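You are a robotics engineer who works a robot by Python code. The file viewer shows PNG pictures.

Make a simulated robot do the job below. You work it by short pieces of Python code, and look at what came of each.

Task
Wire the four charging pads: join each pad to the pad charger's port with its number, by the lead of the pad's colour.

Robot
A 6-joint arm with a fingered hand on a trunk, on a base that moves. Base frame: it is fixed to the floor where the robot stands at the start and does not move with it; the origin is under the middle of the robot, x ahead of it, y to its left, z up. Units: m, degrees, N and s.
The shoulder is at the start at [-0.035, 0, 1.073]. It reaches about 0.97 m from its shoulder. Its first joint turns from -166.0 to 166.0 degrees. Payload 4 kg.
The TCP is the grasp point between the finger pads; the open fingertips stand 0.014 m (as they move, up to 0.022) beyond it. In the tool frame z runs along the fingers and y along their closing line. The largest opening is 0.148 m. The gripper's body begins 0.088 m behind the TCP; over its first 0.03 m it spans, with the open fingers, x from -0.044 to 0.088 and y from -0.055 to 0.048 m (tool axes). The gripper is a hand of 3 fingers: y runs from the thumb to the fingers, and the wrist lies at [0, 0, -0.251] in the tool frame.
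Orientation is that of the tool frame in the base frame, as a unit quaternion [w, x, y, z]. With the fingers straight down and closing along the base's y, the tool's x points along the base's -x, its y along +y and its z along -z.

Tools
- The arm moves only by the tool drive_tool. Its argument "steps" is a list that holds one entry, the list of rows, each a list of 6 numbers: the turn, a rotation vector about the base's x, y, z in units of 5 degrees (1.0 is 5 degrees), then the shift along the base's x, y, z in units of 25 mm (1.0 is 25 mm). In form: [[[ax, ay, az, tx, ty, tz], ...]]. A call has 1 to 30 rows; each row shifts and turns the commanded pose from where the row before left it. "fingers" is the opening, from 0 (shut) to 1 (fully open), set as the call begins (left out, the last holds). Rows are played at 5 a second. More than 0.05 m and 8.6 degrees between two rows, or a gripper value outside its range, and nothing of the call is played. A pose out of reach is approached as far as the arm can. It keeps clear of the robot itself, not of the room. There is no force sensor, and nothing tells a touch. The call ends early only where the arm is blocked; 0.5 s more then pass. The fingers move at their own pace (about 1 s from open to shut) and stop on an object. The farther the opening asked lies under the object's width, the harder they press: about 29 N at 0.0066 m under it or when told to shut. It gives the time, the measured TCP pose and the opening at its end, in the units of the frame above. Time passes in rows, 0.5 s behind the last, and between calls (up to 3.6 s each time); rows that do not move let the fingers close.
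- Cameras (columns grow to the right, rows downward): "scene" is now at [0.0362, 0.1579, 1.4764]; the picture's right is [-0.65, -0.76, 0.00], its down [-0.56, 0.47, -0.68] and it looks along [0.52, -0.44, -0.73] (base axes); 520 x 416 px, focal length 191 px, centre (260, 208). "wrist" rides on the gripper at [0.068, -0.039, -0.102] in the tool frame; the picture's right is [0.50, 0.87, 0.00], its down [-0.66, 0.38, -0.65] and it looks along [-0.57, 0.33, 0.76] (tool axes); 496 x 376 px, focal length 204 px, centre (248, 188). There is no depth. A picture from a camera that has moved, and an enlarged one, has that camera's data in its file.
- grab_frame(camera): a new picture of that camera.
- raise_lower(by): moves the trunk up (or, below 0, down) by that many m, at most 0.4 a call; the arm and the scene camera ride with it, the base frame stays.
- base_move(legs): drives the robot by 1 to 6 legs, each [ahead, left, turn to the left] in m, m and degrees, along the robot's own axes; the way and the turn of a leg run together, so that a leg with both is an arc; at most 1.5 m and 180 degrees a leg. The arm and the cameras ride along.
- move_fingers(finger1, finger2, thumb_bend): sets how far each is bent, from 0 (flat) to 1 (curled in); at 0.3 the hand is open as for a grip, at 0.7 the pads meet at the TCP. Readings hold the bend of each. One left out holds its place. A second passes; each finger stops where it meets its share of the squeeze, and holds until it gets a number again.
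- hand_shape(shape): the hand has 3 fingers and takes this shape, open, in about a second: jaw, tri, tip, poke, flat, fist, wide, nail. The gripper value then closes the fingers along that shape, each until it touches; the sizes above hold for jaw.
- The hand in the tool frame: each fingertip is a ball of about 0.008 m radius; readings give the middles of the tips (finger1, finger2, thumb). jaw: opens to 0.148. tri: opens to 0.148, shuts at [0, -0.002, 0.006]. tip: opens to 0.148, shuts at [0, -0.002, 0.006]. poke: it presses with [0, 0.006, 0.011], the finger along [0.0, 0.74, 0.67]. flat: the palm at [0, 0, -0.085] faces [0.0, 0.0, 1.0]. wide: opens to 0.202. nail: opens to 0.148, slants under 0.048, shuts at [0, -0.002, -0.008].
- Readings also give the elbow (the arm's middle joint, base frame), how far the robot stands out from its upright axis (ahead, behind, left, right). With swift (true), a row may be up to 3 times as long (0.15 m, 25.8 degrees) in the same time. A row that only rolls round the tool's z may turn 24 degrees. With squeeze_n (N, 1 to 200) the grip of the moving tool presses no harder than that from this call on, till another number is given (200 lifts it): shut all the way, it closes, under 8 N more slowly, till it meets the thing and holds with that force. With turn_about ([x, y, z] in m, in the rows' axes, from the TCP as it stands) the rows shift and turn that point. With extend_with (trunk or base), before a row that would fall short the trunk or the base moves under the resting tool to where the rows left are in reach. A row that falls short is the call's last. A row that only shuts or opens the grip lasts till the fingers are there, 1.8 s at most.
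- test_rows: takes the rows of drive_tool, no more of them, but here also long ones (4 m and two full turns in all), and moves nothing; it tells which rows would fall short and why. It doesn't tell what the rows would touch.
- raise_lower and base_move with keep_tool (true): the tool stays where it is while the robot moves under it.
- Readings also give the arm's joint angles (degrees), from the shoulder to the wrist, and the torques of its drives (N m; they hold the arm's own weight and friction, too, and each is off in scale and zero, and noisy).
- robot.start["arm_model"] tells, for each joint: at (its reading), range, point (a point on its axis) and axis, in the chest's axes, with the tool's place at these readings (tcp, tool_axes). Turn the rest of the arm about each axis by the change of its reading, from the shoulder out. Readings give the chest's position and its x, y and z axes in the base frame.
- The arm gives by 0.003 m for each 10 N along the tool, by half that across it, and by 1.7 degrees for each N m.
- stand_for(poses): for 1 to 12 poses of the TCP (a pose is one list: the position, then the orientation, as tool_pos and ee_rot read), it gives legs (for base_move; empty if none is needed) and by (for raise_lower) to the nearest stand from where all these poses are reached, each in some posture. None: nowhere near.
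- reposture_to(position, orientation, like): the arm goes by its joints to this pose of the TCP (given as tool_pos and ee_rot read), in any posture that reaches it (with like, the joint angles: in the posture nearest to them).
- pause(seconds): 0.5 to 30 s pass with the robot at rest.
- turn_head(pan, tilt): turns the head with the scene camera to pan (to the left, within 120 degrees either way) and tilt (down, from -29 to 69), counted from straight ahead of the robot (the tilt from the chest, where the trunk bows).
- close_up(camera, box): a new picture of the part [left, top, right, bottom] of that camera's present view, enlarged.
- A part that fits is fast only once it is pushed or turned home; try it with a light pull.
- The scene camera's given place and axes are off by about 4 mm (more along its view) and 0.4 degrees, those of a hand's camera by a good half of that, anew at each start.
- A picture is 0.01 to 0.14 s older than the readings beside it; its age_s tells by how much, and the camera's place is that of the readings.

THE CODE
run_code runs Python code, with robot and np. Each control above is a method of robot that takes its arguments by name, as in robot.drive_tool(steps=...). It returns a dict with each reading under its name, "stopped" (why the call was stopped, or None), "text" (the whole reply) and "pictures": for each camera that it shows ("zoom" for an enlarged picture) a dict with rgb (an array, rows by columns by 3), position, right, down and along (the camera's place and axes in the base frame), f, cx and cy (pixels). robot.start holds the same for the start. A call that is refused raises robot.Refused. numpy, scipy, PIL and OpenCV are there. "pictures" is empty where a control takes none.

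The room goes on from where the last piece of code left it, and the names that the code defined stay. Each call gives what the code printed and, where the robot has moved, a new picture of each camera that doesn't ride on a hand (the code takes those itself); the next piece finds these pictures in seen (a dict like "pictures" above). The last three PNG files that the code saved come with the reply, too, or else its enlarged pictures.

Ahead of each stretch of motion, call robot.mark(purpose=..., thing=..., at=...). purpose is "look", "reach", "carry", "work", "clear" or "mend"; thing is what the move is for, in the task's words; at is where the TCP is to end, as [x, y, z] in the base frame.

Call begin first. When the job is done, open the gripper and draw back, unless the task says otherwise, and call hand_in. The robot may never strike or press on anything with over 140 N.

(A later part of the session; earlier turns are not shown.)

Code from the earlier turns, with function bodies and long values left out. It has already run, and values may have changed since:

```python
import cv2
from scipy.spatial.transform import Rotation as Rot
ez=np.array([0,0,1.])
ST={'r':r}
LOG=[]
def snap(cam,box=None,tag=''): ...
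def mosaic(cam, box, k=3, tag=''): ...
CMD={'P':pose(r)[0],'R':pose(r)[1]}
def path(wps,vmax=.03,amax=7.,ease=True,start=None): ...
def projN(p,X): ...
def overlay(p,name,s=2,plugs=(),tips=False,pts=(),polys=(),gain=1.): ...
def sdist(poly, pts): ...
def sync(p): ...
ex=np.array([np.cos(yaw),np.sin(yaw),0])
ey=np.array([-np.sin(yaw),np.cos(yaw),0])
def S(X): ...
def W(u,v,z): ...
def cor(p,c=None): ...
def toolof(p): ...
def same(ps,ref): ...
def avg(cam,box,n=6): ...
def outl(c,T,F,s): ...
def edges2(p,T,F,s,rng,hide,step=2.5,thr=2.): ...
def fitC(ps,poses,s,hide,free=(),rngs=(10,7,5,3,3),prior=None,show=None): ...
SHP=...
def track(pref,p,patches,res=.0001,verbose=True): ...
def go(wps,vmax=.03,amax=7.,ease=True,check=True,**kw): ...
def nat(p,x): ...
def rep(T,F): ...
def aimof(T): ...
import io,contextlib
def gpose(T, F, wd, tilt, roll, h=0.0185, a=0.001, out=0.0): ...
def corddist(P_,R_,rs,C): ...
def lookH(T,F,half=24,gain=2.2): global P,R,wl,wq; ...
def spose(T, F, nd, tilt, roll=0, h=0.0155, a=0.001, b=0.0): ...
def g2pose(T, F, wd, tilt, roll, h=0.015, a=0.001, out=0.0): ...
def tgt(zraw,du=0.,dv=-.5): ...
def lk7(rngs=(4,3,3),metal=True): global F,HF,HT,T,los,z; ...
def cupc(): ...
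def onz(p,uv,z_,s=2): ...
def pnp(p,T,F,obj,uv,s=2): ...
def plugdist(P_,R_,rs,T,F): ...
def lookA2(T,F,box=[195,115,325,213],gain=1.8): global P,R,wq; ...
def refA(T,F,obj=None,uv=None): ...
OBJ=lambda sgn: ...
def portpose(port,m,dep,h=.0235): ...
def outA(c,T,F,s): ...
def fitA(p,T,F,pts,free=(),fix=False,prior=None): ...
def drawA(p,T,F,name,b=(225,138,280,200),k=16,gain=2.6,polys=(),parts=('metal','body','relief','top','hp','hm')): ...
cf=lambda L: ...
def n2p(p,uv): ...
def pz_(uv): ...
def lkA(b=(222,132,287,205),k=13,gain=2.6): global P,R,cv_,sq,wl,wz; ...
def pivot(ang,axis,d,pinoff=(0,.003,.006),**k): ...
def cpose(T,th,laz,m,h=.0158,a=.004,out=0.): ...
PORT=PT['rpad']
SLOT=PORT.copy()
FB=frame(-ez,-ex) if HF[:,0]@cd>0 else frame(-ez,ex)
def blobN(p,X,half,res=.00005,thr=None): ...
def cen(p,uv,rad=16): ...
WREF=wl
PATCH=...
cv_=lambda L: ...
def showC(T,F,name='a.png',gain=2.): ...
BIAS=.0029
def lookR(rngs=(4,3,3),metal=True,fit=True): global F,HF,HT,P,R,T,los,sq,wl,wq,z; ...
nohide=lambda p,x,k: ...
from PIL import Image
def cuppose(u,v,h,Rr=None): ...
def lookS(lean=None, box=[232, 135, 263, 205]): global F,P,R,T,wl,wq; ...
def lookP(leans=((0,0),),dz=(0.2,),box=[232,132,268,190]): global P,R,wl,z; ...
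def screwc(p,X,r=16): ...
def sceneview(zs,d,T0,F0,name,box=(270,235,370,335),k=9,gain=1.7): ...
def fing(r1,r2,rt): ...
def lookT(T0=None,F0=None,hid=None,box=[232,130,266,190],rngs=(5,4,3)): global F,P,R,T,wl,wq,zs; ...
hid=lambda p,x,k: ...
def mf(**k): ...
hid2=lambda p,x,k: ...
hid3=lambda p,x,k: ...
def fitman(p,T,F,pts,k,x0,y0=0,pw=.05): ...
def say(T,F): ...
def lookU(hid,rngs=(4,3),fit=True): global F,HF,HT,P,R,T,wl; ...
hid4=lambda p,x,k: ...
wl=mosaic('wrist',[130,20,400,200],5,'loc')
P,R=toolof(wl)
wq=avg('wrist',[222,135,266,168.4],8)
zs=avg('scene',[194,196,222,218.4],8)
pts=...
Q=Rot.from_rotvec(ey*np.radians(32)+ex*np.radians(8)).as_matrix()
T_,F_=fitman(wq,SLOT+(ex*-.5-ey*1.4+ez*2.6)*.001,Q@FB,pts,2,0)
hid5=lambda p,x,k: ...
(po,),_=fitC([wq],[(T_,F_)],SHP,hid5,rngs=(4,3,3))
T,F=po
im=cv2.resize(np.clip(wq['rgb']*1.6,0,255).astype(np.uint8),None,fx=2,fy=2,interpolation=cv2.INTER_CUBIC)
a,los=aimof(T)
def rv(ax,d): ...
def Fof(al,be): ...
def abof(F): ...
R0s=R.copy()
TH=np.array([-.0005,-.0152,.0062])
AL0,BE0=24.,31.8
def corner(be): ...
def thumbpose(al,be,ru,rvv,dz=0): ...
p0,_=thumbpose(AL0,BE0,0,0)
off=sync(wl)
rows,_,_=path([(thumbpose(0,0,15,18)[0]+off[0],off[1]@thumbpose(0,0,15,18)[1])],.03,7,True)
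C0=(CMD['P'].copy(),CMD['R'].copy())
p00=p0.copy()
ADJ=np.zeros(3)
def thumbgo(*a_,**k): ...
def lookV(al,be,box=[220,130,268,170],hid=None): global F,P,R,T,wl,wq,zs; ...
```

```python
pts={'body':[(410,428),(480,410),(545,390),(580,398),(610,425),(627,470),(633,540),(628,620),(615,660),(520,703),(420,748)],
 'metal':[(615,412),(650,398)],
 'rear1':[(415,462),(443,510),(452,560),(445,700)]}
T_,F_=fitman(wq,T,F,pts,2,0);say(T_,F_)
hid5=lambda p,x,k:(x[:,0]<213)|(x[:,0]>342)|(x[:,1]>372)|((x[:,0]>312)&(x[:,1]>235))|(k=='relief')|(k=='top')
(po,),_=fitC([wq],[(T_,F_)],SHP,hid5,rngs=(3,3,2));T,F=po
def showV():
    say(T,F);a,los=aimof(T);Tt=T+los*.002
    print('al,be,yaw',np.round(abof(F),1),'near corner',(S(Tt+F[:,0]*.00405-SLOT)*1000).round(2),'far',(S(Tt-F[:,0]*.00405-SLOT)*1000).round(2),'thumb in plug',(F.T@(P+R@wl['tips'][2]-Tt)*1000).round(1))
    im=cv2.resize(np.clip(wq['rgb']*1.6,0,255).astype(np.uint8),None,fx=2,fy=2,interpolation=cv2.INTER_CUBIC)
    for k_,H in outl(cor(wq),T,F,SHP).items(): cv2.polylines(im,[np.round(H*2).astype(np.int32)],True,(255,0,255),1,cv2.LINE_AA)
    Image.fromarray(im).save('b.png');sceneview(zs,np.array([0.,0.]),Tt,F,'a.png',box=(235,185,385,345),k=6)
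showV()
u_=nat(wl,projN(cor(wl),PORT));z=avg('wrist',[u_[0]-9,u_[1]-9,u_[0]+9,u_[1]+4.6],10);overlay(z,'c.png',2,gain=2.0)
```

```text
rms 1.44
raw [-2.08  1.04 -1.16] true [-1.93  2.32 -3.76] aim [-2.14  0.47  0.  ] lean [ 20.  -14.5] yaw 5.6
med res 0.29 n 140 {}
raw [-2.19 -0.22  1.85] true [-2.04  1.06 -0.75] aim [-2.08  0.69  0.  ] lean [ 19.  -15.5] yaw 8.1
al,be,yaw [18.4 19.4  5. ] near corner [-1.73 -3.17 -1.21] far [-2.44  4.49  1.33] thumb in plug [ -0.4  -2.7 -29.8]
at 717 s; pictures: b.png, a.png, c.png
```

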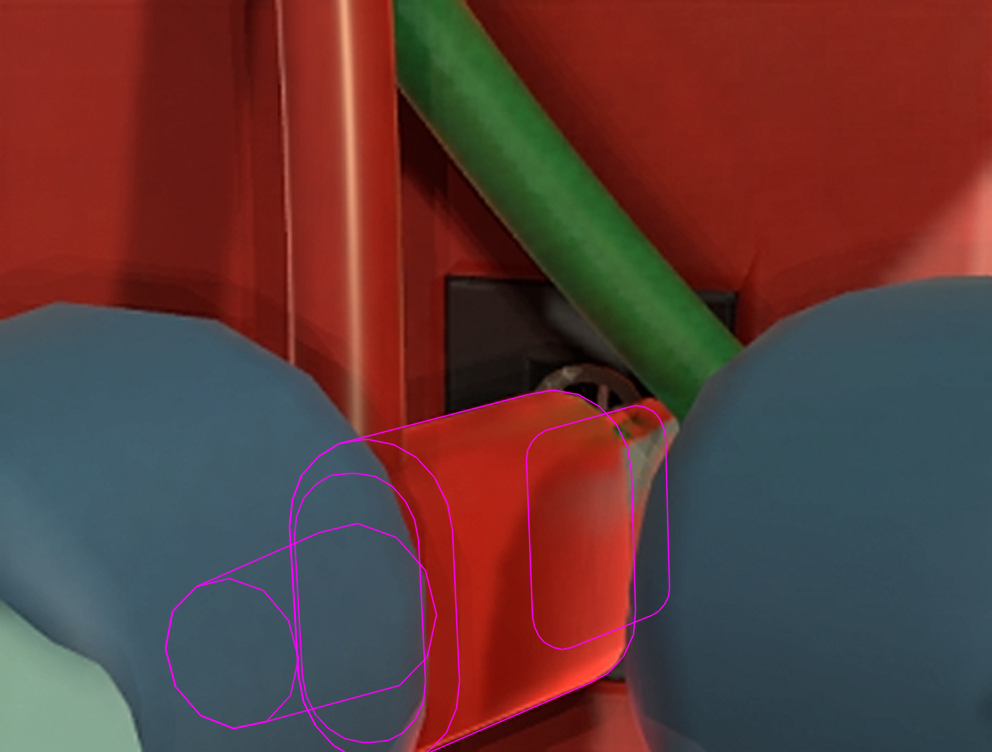

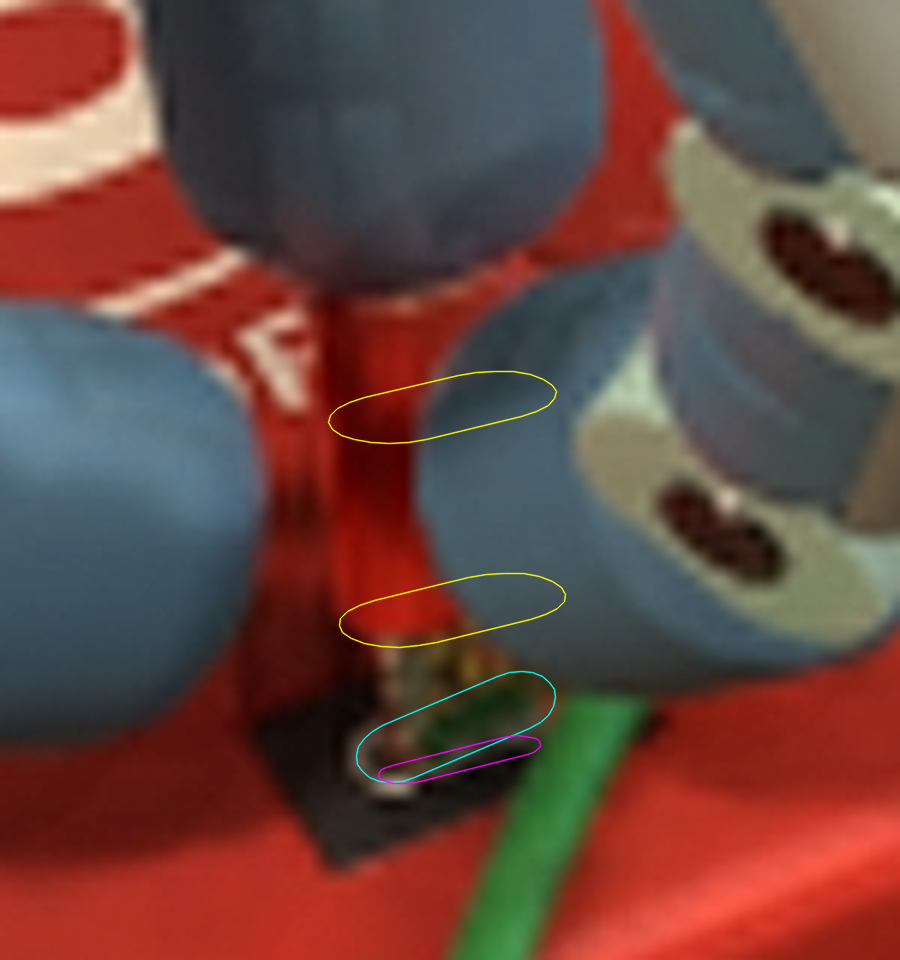

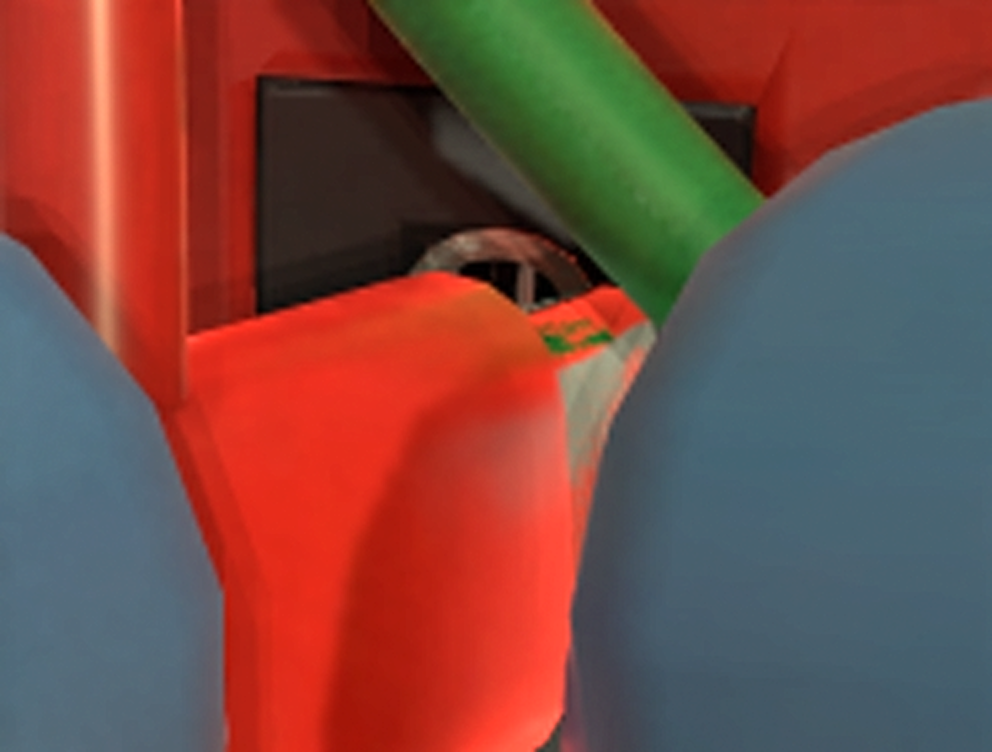

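```python
FN=rv(ez,3)@Fof(18.4,19.4);RN=R.copy();TH=np.array([.0002,-.0124,.0054])
def corner(be): return SLOT+(ex*np.interp(be,[-35,0,19],[-2.38,-2.2,-2.0])-ey*3.3+ez*np.interp(be,[-35,0,19],[.18,-.5,-.75]))*.001
def thumbpose(al,be,ru,rvv,yaw=0,cn=None):
    F_=rv(ez,yaw)@Fof(al,be);T_=(corner(be) if cn is None else SLOT+W(0,0,0)*0+(ex*cn[0]+ey*cn[1]+ez*cn[2])*.001)-F_[:,0]*.00405
    db=np.radians(ru-2.4)
    c=T_+F_@np.array([-.4-7.3*np.radians(rvv),-3.0-7.3*(np.sin(db) if db>0 else db),-22.8-7.3*(np.cos(db) if db>0 else 1)])*.001
    Rr=F_@Rot.from_rotvec(np.radians([-ru,rvv,0])).as_matrix()@FN.T@RN
    return c-Rr@TH,Rr
p00,_=thumbpose(18.4,19.4,0,0,3);print('model tcp',(S(p00-SLOT)*1000).round(2),'is',(S(P-SLOT)*1000).round(2))
C0=(CMD['P'].copy(),CMD['R'].copy());R0s=RN.copy();ADJ=np.zeros(3)
for a_ in ((10,0,11,6),(8,-15,19,9),(8,-25,24,9),(8,-35,29,9)):
    p_,R_=thumbpose(*a_);print(a_,(S(p_-SLOT)*1000).round(1),'hand lean',np.degrees(np.arcsin(-S(R_[:,2])[:2])).round(1),[(S(p_+R_@t_-SLOT)*1000).round(1).tolist() for t_ in wl['tips']],'cam',S(p_+R_@np.array([.068,-.039,-.102])).round(3))
p_,R_=thumbpose(8,-35,29,9)
rows,_,_=path([(C0[0]+p_-p00,R_@RN.T@C0[1])],.03,7,True);print(robot.test_rows(steps=[rows.tolist()])['text'])
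```

```text
model tcp [-0.46 -0.5  30.46] is [-0.94  0.05 30.06]
(10, 0, 11, 6) [-9.1  4.5 30.2] hand lean [-12.9  20.4] [[-19.0, -4.4, 24.8], [-6.7, 15.3, 20.9], [1.9, -3.4, 30.0]] cam [ 0.717 -0.051  0.974]
(8, -15, 19, 9) [-15.8   6.2  28.6] hand lean [-18.5  25.6] [[-25.2, -3.0, 22.8], [-11.9, 16.0, 18.8], [-5.1, -1.9, 30.4]] cam [ 0.696 -0.038  0.97 ]
(8, -25, 24, 9) [-20.    6.5  27. ] hand lean [-22.4  25.9] [[-29.1, -2.5, 20.5], [-15.2, 16.3, 17.7], [-9.7, -1.8, 29.7]] cam [ 0.681 -0.037  0.965]
(8, -35, 29, 9) [-24.    6.9  24.8] hand lean [-26.2  26.3] [[-32.6, -1.9, 17.5], [-18.2, 16.6, 15.9], [-14.1, -1.6, 28.3]] cam [ 0.667 -0.036  0.957]
every row is in reach
fingertips at the last pose, as now bent (base frame): [[0.714, -0.115, 0.838], [0.732, -0.098, 0.836], [0.734, -0.118, 0.849]]
at 717 s; pictures: scene
```

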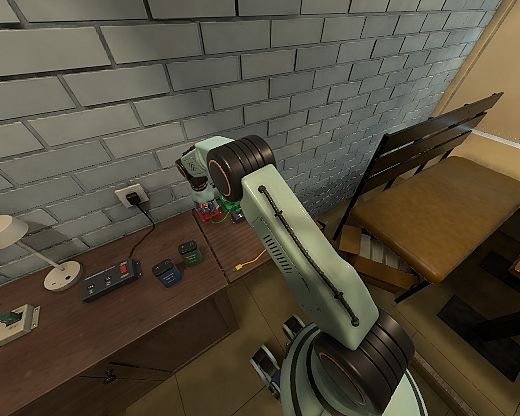

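```python
ADJ=ez*.0002
thumbgo(10,0,11,6)
def getV(box=[222,135,270,175]):
    global wq,wl,P,R,zs
    for i in range(8): snap('wrist');LOG.pop()
    wl=mosaic('wrist',[130,20,400,200],5,'loc')
    with contextlib.redirect_stdout(io.StringIO()): ob=track(WREF,wl,PATCH)
    P,R=toolof(wl);print([o[0] for o in ob],'tq',ST['r']['joint torques'][1:4:2],'tcp',(S(P-SLOT)*1000).round(2),[(S(P+R@t_-SLOT)*1000).round(1).tolist() for t_ in wl['tips']],'r',(np.hypot(wl['tips'][:,0],wl['tips'][:,1])*1000).round(1),'cmd-tcp',(S(CMD['P']-P)*1000).round(1))
    wq=avg('wrist',box,8);same([wq],wl);zs=avg('scene',[194,196,222,218.4],8)
def guess(al,be,cn=None,yaw=0):
    global T,F
    F=rv(ez,yaw)@Fof(al,be);T=(corner(be) if cn is None else SLOT+(ex*cn[0]+ey*cn[1]+ez*cn[2])*.001)-F[:,0]*.00405;a,los=aimof(T);T=T-los*.002
getV();guess(10,0);showV();overlay(wl,'c.png',1,gain=1.3)
```

```text
rows 9 t 719.0 pos [ 0.7386 -0.1114  0.8527] err mm [-0.3 -2.1 -0. ] deg [-0.05 -0.21  0.18] j [-6.2, 41.9, 0.0, 78.5, -34.3, 47.2, -110.5] tq [0.14, -19.54, 0.17, -4.8, -0.05, 0.1, 0.01] bend [0.67, 0.67, 0.67] tips [[0.0118, 0.0057, 0.0058], [-0.0117, 0.0066, 0.0052], [-0.0004, -0.0128, 0.0061]]
['rs1', 'rs2', 'gs1', 'gs2', 'three', 'rt'] tq [-19.54, -4.8] tcp [-10.21   4.48  29.24] [[-20.1, -4.5, 23.9], [-7.8, 15.2, 19.9], [1.6, -3.4, 28.4]] r [13.1 13.4 12.8] cmd-tcp [ 0.8  3.2 -0.7]
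raw [-2.69  0.26  2.09] true [-1.98  0.88 -0.65] aim [-2.15  0.73  0.  ] lean [-0.  -9.9] yaw 0.0
al,be,yaw [10. -0.  0.] near corner [-2.2 -3.3 -0.5] far [-2.2   4.68  0.91] thumb in plug [ -0.9  -3.8 -28.5]
at 719 s; pictures: scene, b.png, a.png, c.png
```

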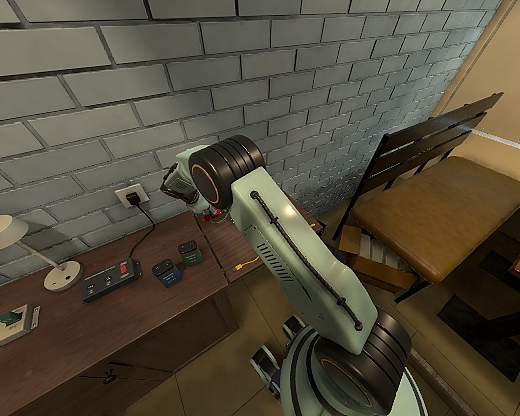

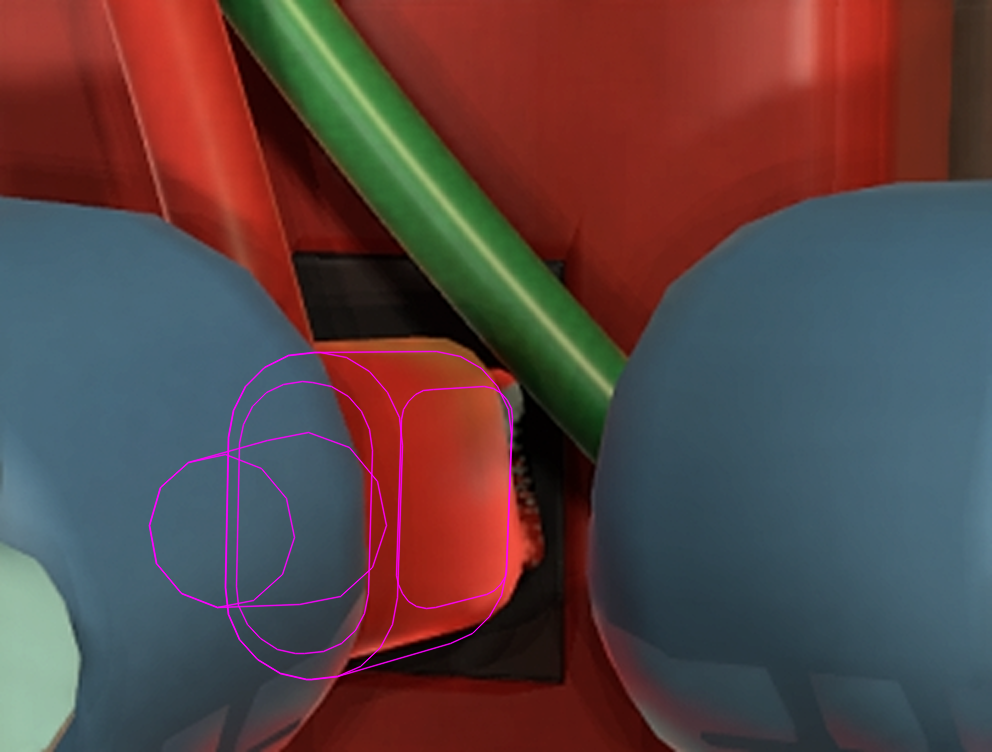

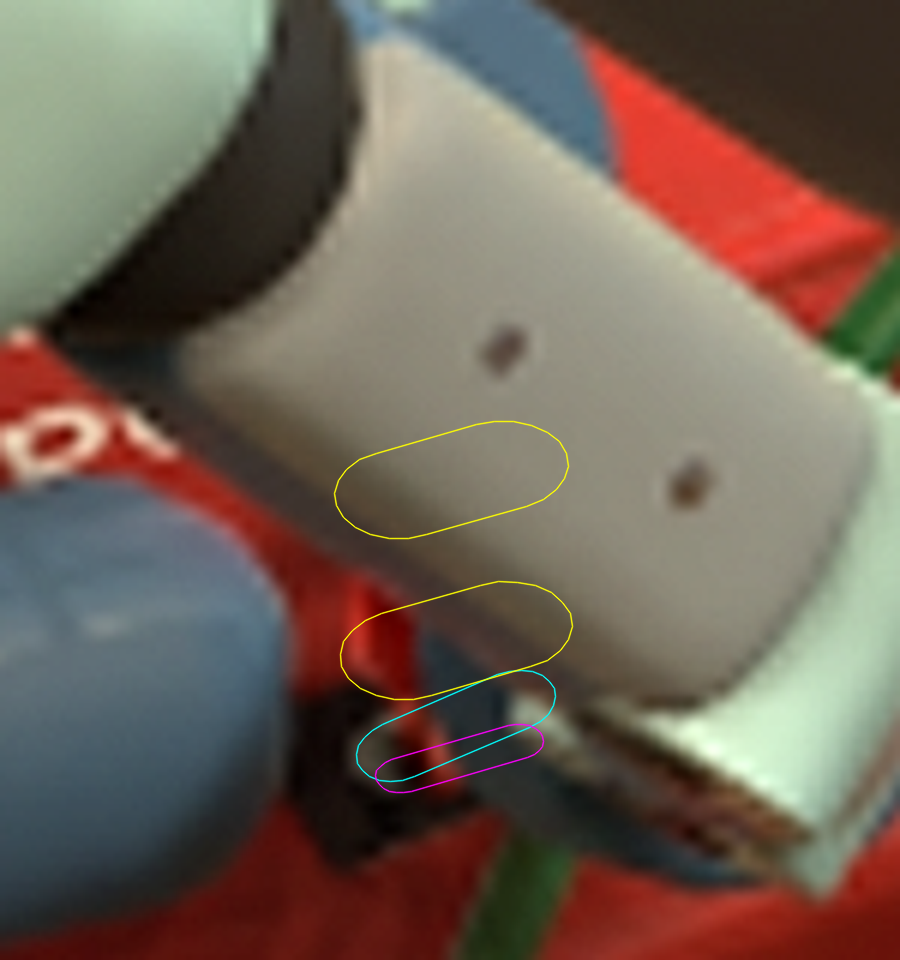

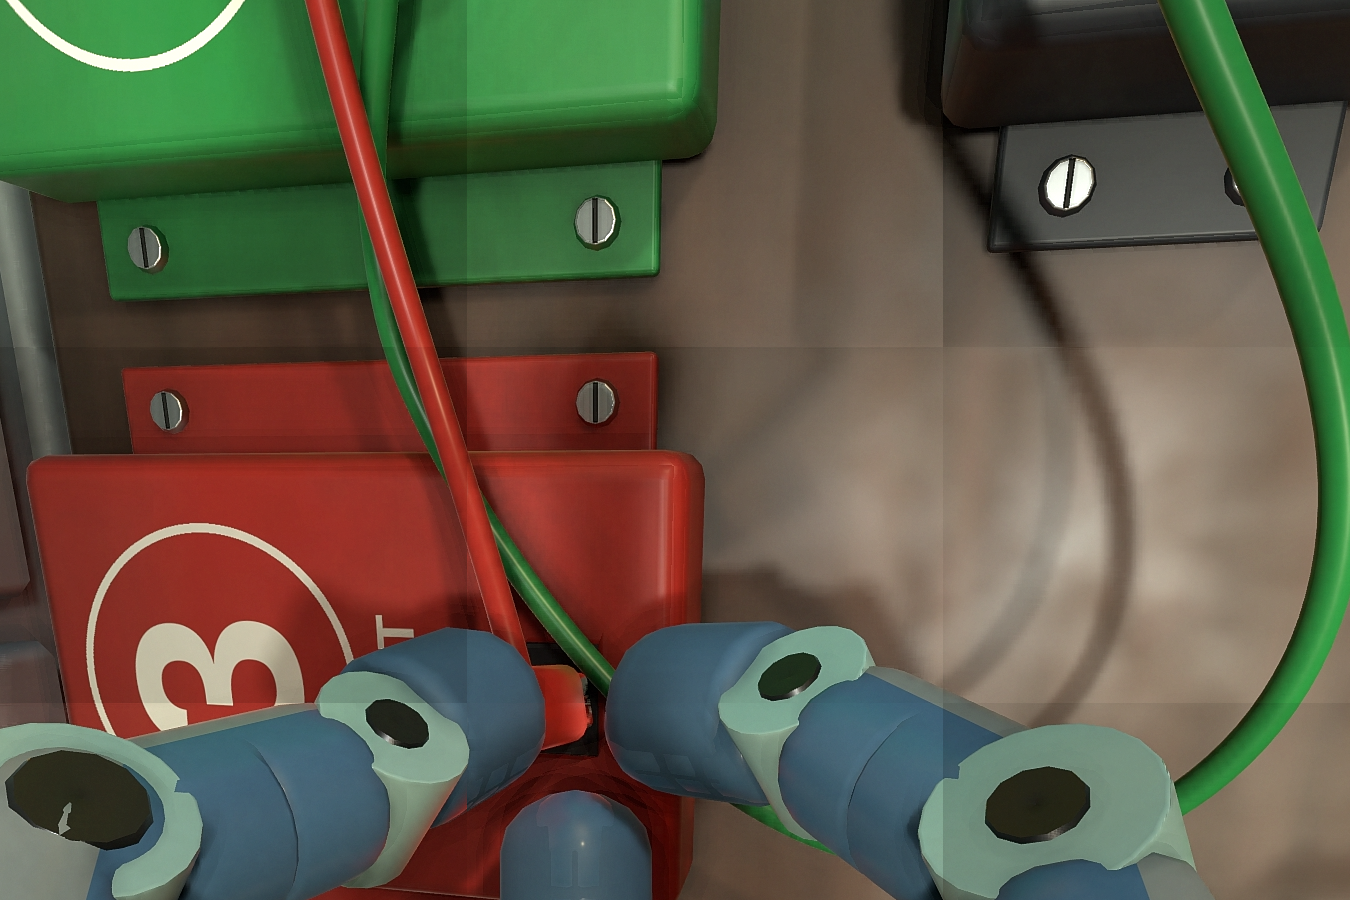

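```python
pts={'body':[(320,341),(380,339),(440,338),(470,350),(498,385),(510,430),(516,500),(520,570),(505,600),(430,630),(355,658)],
 'metal':[(505,371),(521,390),(526,430),(536,490),(543,545),(530,567)]}
T,F=fitman(wq,T,F,pts,2,0,pw=.15);showV()
hid5=lambda p,x,k:(x[:,0]<186)&(x[:,1]>185)&(x[:,1]<325)|(x[:,0]<160)|(k=='relief')|(k=='top')|(k=='metal')
(po,),_=fitC([wq],[(T,F)],SHP,hid5,rngs=(3,3,2));T,F=po;showV()
z=avg('wrist',[236,147,254,172],10);overlay(z,'c.png',2,gain=2.0)
```

```text
rms 0.77
raw [-3.17 -0.18  0.15] true [-2.48  0.43 -2.6 ] aim [-3.14 -0.14  0.  ] lean [ 4.8 -8.4] yaw 10.7
al,be,yaw [ 9.3  4.9 10.3] near corner [-1.97 -3.69 -2.39] far [-3.42  4.18 -1.1 ] thumb in plug [ -0.6  -1.8 -30.6]
med res 0.13 n 125 {}
raw [-3.95 -0.64  2.67] true [-3.26 -0.03 -0.08] aim [-3.28 -0.05  0.  ] lean [ 6.  -8.4] yaw 11.4
al,be,yaw [ 9.6  6.1 10.9] near corner [-2.71 -4.14  0.11] far [-4.24  3.7   1.44] thumb in plug [ -0.5  -2.2 -28.2]
at 719 s; pictures: b.png, a.png, c.png
```

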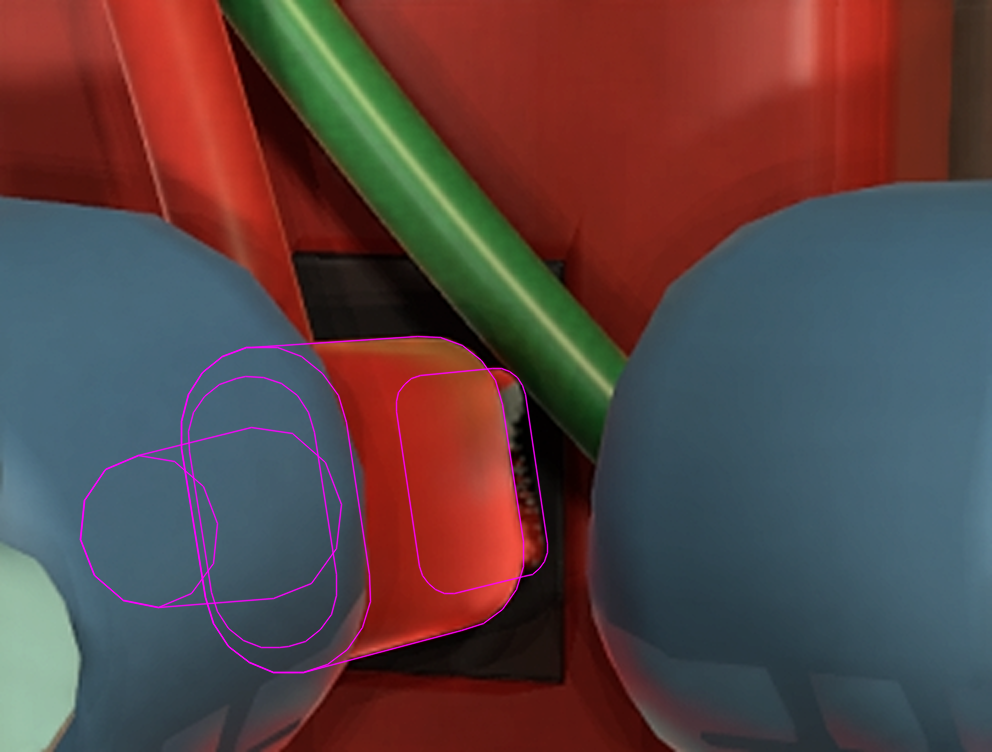

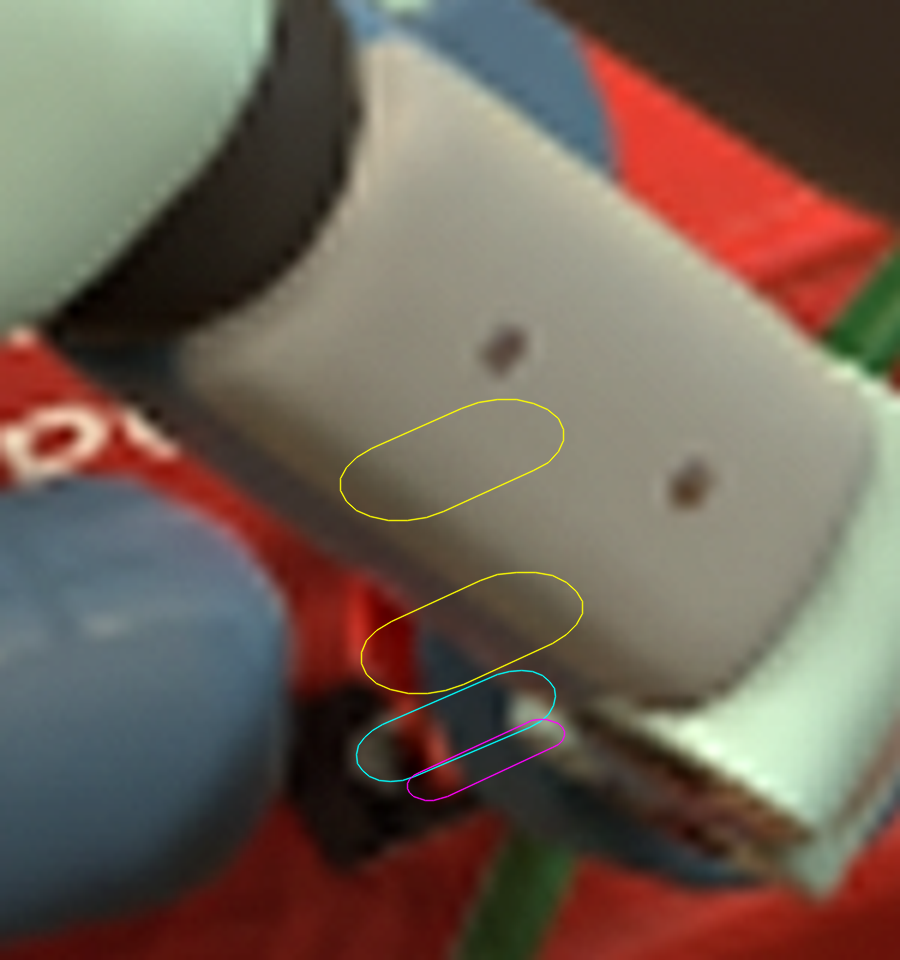

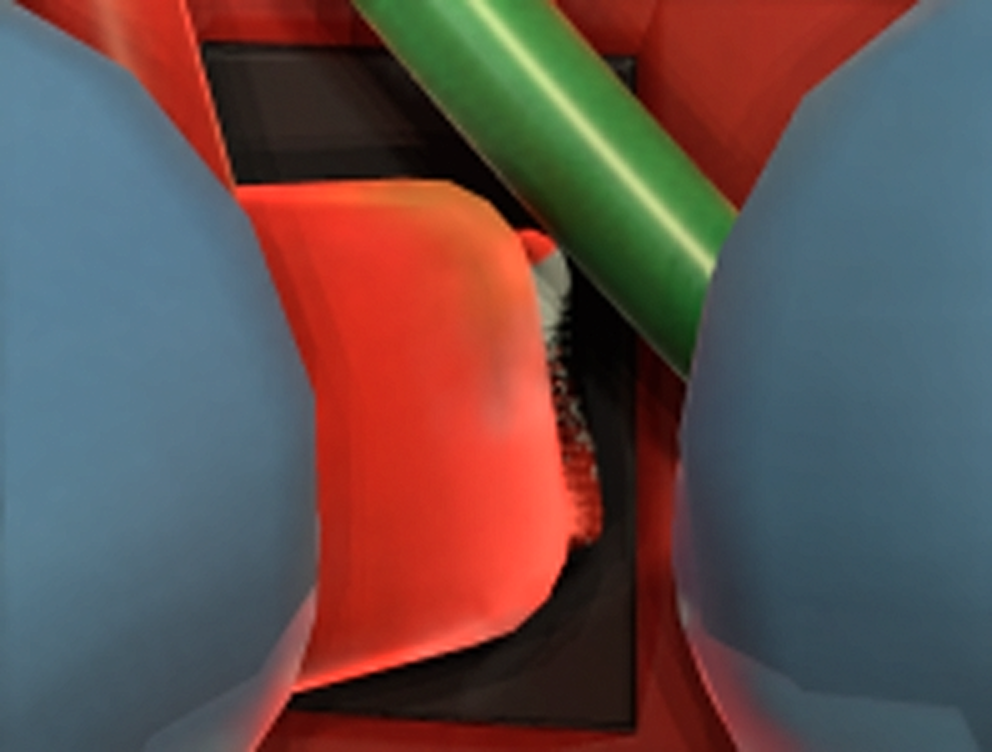

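```python
FN=F.copy();RN=R.copy();TH=np.array([-.0002,-.0127,.0058]);XY0=[-.5,-2.3];CN=np.array([-2.55,-4.05,-.5])
def corner(be):
    c=CN+(np.array([-1.18+1.18*np.cos(np.radians(be)),0,1.18*np.sin(np.radians(-be))]) if be<0 else 0)
    return SLOT+(ex*c[0]+ey*c[1]+ez*c[2])*.001
def thumbpose(al,be,ru,rvv,yaw=0,cn=None):
    F_=rv(ez,yaw)@Fof(al,be);T_=(corner(be) if cn is None else SLOT+(ex*cn[0]+ey*cn[1]+ez*cn[2])*.001)-F_[:,0]*.00405
    db=np.radians(ru)-(3.0+XY0[1])/7.3
    c=T_+F_@np.array([XY0[0]-7.3*np.radians(rvv),-3.0-7.3*(np.sin(db) if db>0 else db),-21.6-7.3*(np.cos(db) if db>0 else 1)])*.001
    Rr=F_@Rot.from_rotvec(np.radians([-ru,rvv,0])).as_matrix()@FN.T@RN
    return c-Rr@TH,Rr
def abyof(F):
    x=S(F[:,0]);yw=np.degrees(np.arctan2(x[0],-x[1]));G=rv(ez,-yw)@F;a_=abof(G);return a_[0],a_[1],yw
a0=abyof(F);print(a0)
p00,R00=thumbpose(a0[0],a0[1],0,0,a0[2]);print('model tcp',(S(p00-SLOT)*1000).round(2),'is',(S(P-SLOT)*1000).round(2),np.degrees(Rot.from_matrix(R00@R.T).as_rotvec()).round(1))
C0=(CMD['P'].copy(),CMD['R'].copy());R0s=RN.copy();ADJ=np.zeros(3)
for a_ in ((12,-14,13,0,-1),(12,-26,22,0,-1),(12,-35,29,0,-1)):
    p_,R_=thumbpose(*a_);print(a_,(S(p_-SLOT)*1000).round(1),'hand lean',np.degrees(np.arcsin(-S(R_[:,2])[:2])).round(1),[(S(p_+R_@t_-SLOT)*1000).round(1).tolist() for t_ in wl['tips']])
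thumbgo(12,-14,13,0,-1)
getV();guess(12,-14,yaw=0);showV();overlay(wl,'c.png',1,gain=1.3)
```

```text
(np.float64(9.438887601464792), np.float64(4.334169467755821), np.float64(11.041650963856508))
model tcp [-9.66  4.44 29.03] is [-10.21   4.48  29.24] [ 0.  0. -0.]
(12, -14, 13, 0, -1) [-15.3   4.7  29.1] hand lean [-12.7  20.9] [[-26.3, -1.6, 22.5], [-9.7, 14.9, 20.7], [-5.5, -5.6, 28.8]]
(12, -26, 22, 0, -1) [-20.1   5.1  27.9] hand lean [-15.2  21.1] [[-30.8, -1.0, 20.7], [-13.9, 15.3, 19.8], [-10.4, -5.3, 28.0]]
(12, -35, 29, 0, -1) [-23.5   5.5  26.4] hand lean [-16.8  21.2] [[-34.0, -0.6, 18.8], [-17.0, 15.6, 18.5], [-13.9, -5.0, 26.9]]
rows 8 t 721.1 pos [ 0.7339 -0.1098  0.8532] err mm [ 0.5 -1.5  0.4] deg [ 0.16 -0.13 -0.13] j [-6.3, 41.2, 0.0, 80.1, -34.5, 46.6, -95.5] tq [0.88, -19.74, 0.11, -6.05, -0.1, -0.21, -0.08] bend [0.67, 0.67, 0.67] tips [[0.0118, 0.0057, 0.0058], [-0.0117, 0.0066, 0.0052], [0.0001, -0.0114, 0.0051]]
['rs1', 'rs2', 'gs1', 'gs2'] tq [-19.74, -6.05] tcp [-16.92   4.55  28.12] [[-28.0, -1.6, 21.5], [-11.3, 14.8, 19.7], [-8.6, -4.8, 28.1]] r [13.1 13.4 11.4] cmd-tcp [1.9 3.4 0.5]
raw [-3.39 -0.47  2.42] true [-2.22  0.08 -0.18] aim [-2.3   0.05  0.  ] lean [-13.9 -11.6] yaw -1.5
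al,be,yaw [ 12. -14.   0.] near corner [-2.59 -4.05 -0.21] far [-2.59  3.87  1.47] thumb in plug [ -1.1  -0.9 -28.5]
at 721 s; pictures: scene, b.png, a.png, c.png
```

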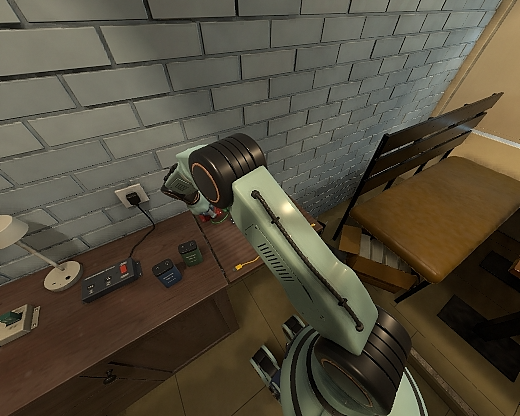

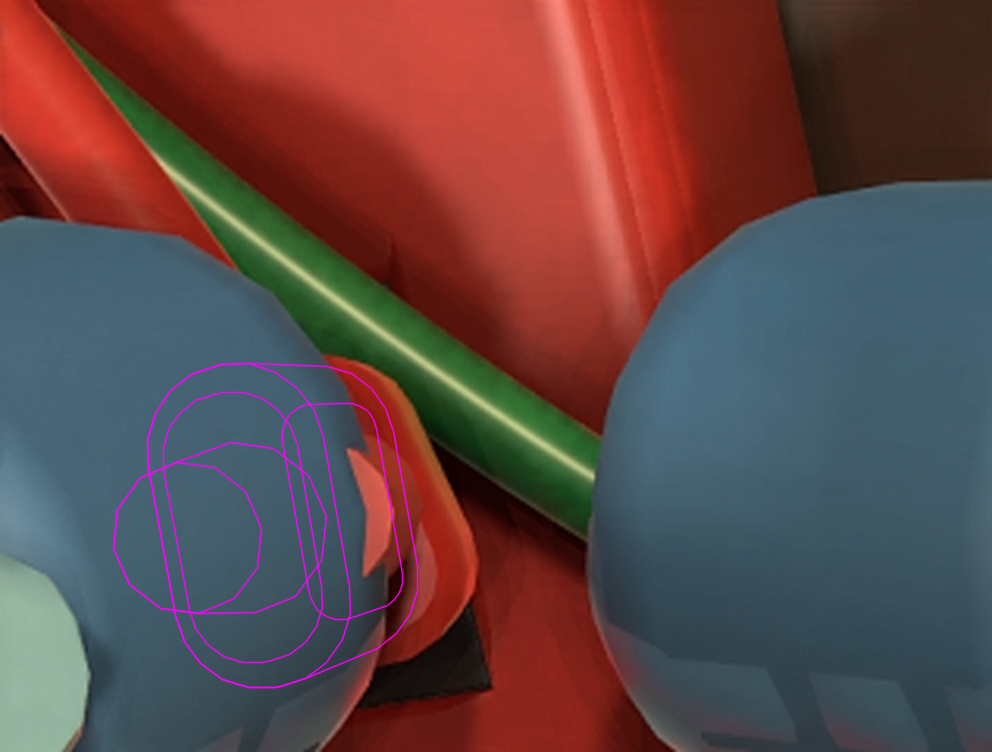

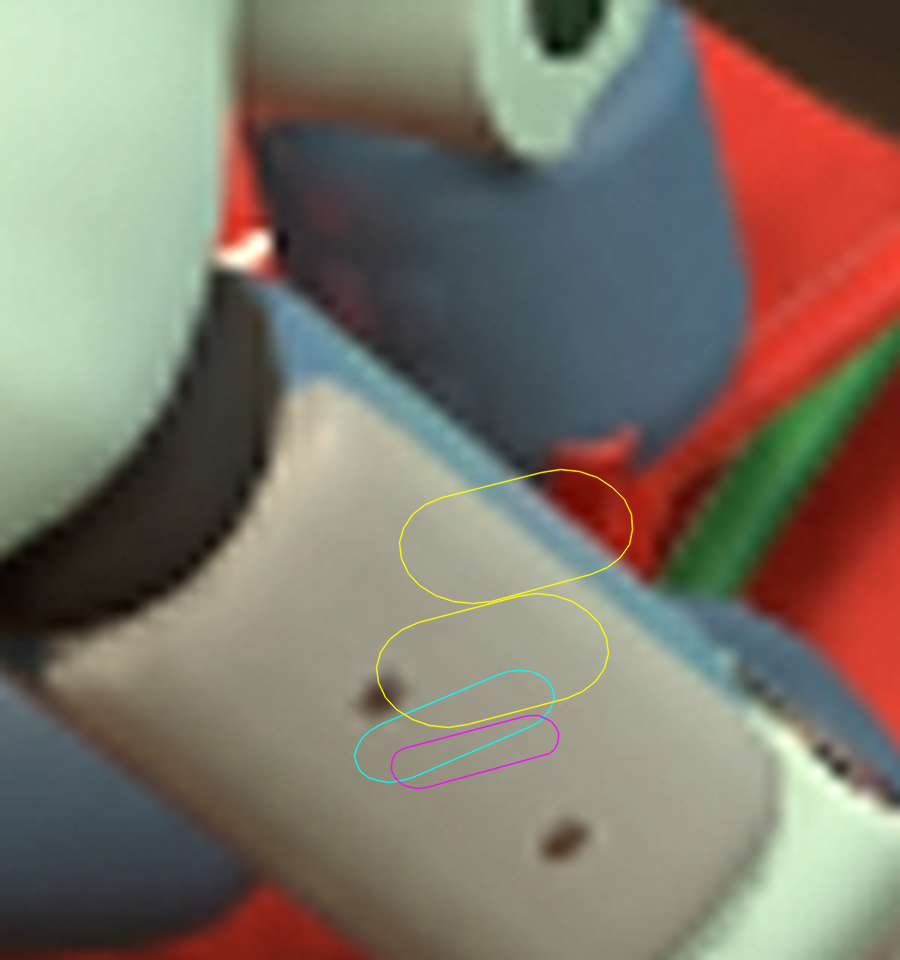

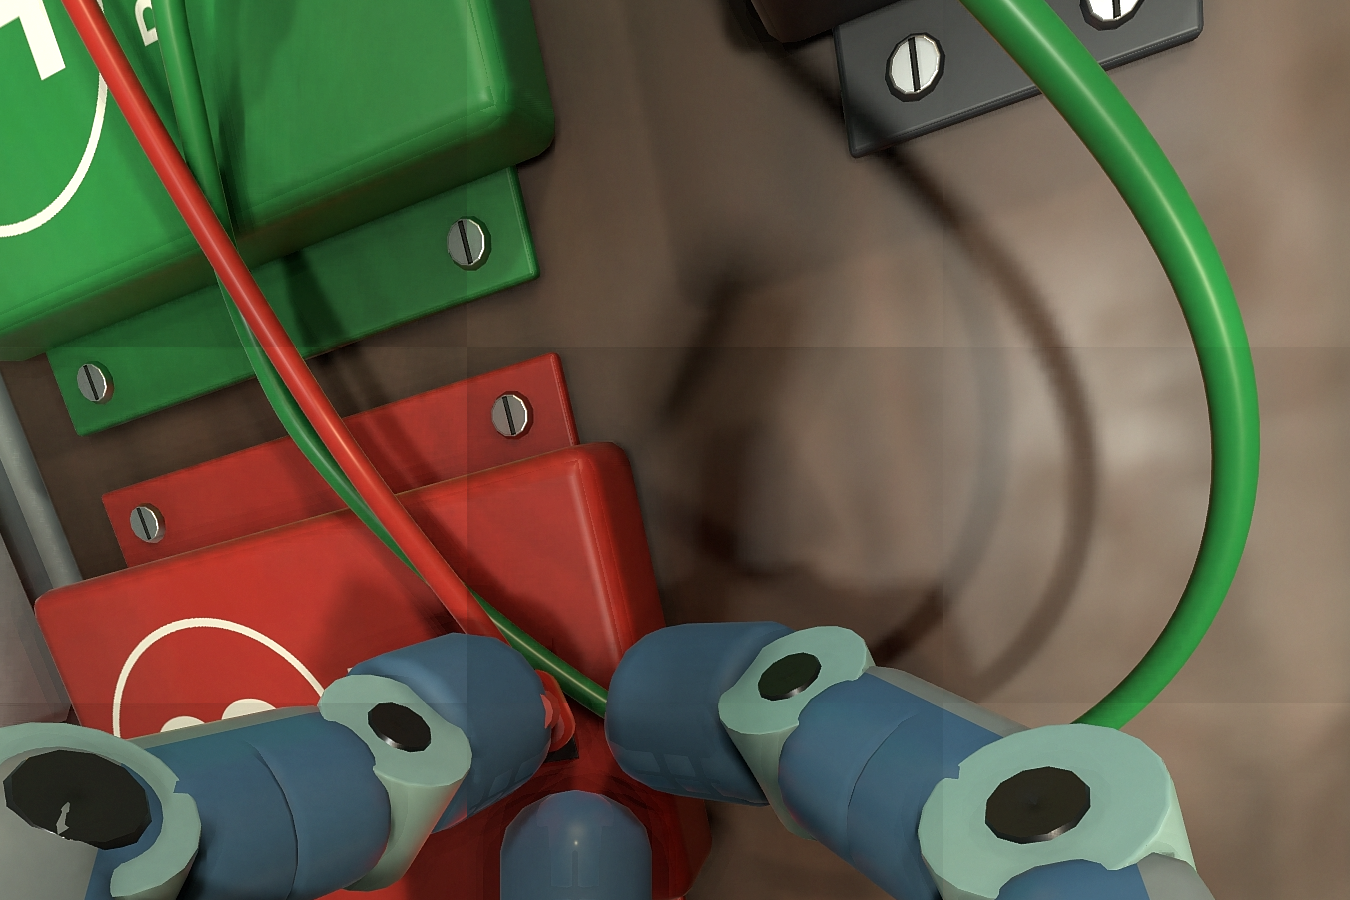

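```python
wq=avg('wrist',[232,146,256,174],10);same([wq],wl)
im=cv2.resize(np.clip(wq['rgb']*1.7,0,255).astype(np.uint8),None,fx=2,fy=2,interpolation=cv2.INTER_CUBIC);Image.fromarray(im).save('c.png')
zs2=avg('scene',[200,203,216,215.8],10);overlay(zs2,'a.png',2,gain=1.6)
```

```text
at 721 s; pictures: c.png, a.png
```

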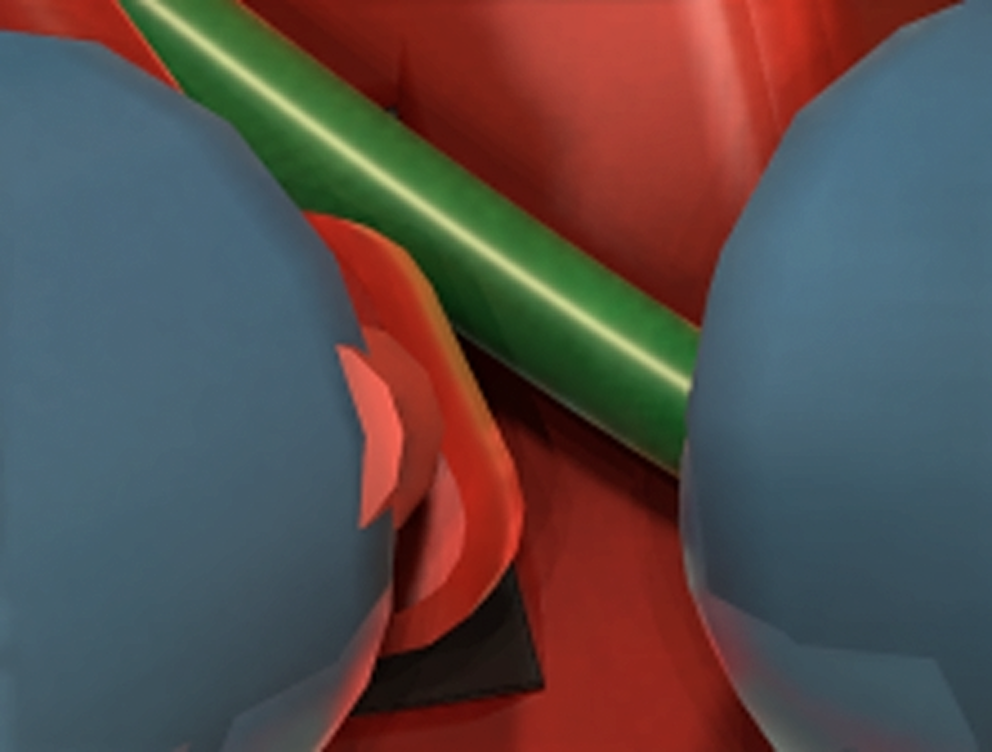

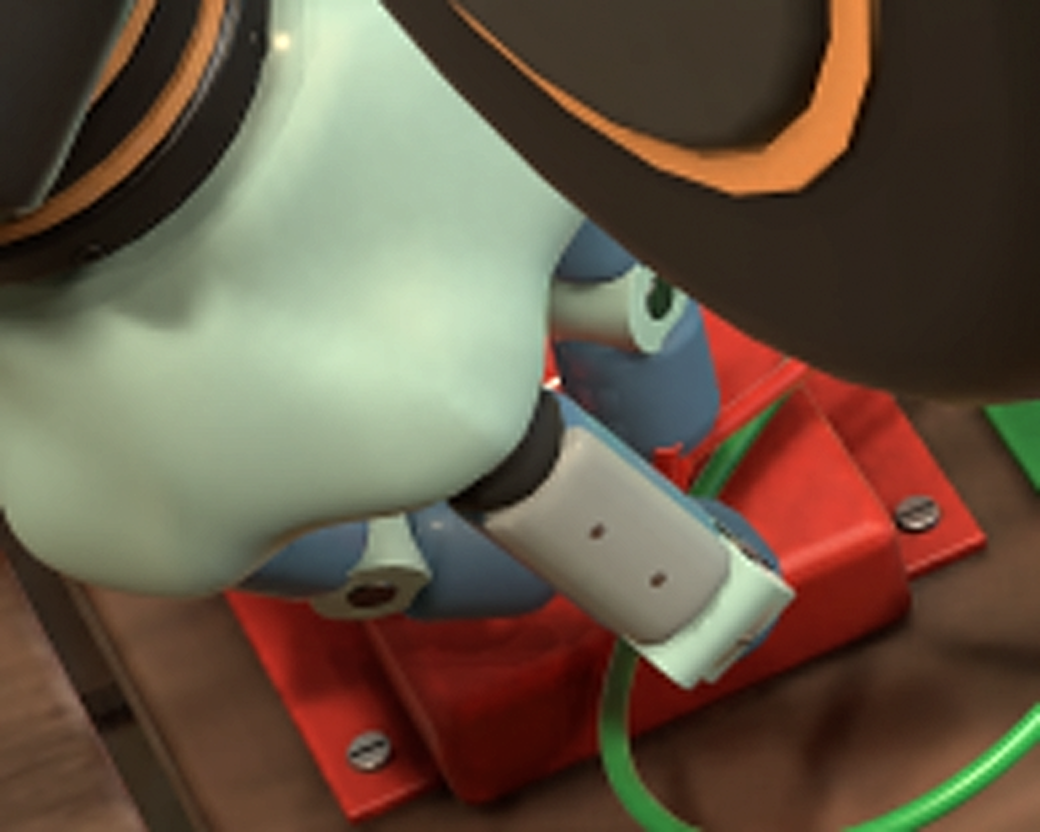

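```python
pts={'body':[(305,212),(360,220),(405,250),(435,295),(470,370),(505,445),(522,500),(515,560),(480,610),(430,645),(385,654)],
 'top':[(338,346),(365,356),(390,388),(402,435),(396,485),(363,527)],
 'rear2':[(445,462),(463,515),(458,560),(435,592),(400,612)],
 'relief':[(372,326),(405,345),(430,380),(442,425),(430,480),(400,527)]}
for b0,y0 in ((-20,12),(-24,5)):
    guess(12,b0,yaw=y0)
    T,F=fitman(wq,T,F,pts,2,0,pw=.15);showV();print(abyof(F),'los',S(aimof(T)[1]).round(2))
```

```text
rms 1.09
raw [-4.13 -0.5   1.96] true [-2.98  0.06 -0.65] aim [-3.26 -0.08  0.  ] lean [-19.4 -10.9] yaw 13.1
al,be,yaw [  6.3 -19.8  14.4] near corner [-2.33 -4.01 -0.27] far [-4.34  3.78  0.59] thumb in plug [  0.2  -4.7 -28.4]
(np.float64(6.146398217460612), np.float64(-22.08587618373943), np.float64(14.511395091945177)) los [ 0.4   0.19 -0.9 ]
rms 1.09
raw [-4.12 -0.5   1.96] true [-2.98  0.06 -0.65] aim [-3.26 -0.08  0.  ] lean [-19.4 -10.9] yaw 13.1
al,be,yaw [  6.4 -19.8  14.4] near corner [-2.33 -4.01 -0.28] far [-4.34  3.78  0.59] thumb in plug [  0.2  -4.7 -28.5]
(np.float64(6.149754933753876), np.float64(-22.08522066594435), np.float64(14.50525743785015)) los [ 0.4   0.19 -0.9 ]
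at 721 s; pictures: b.png, a.png
```

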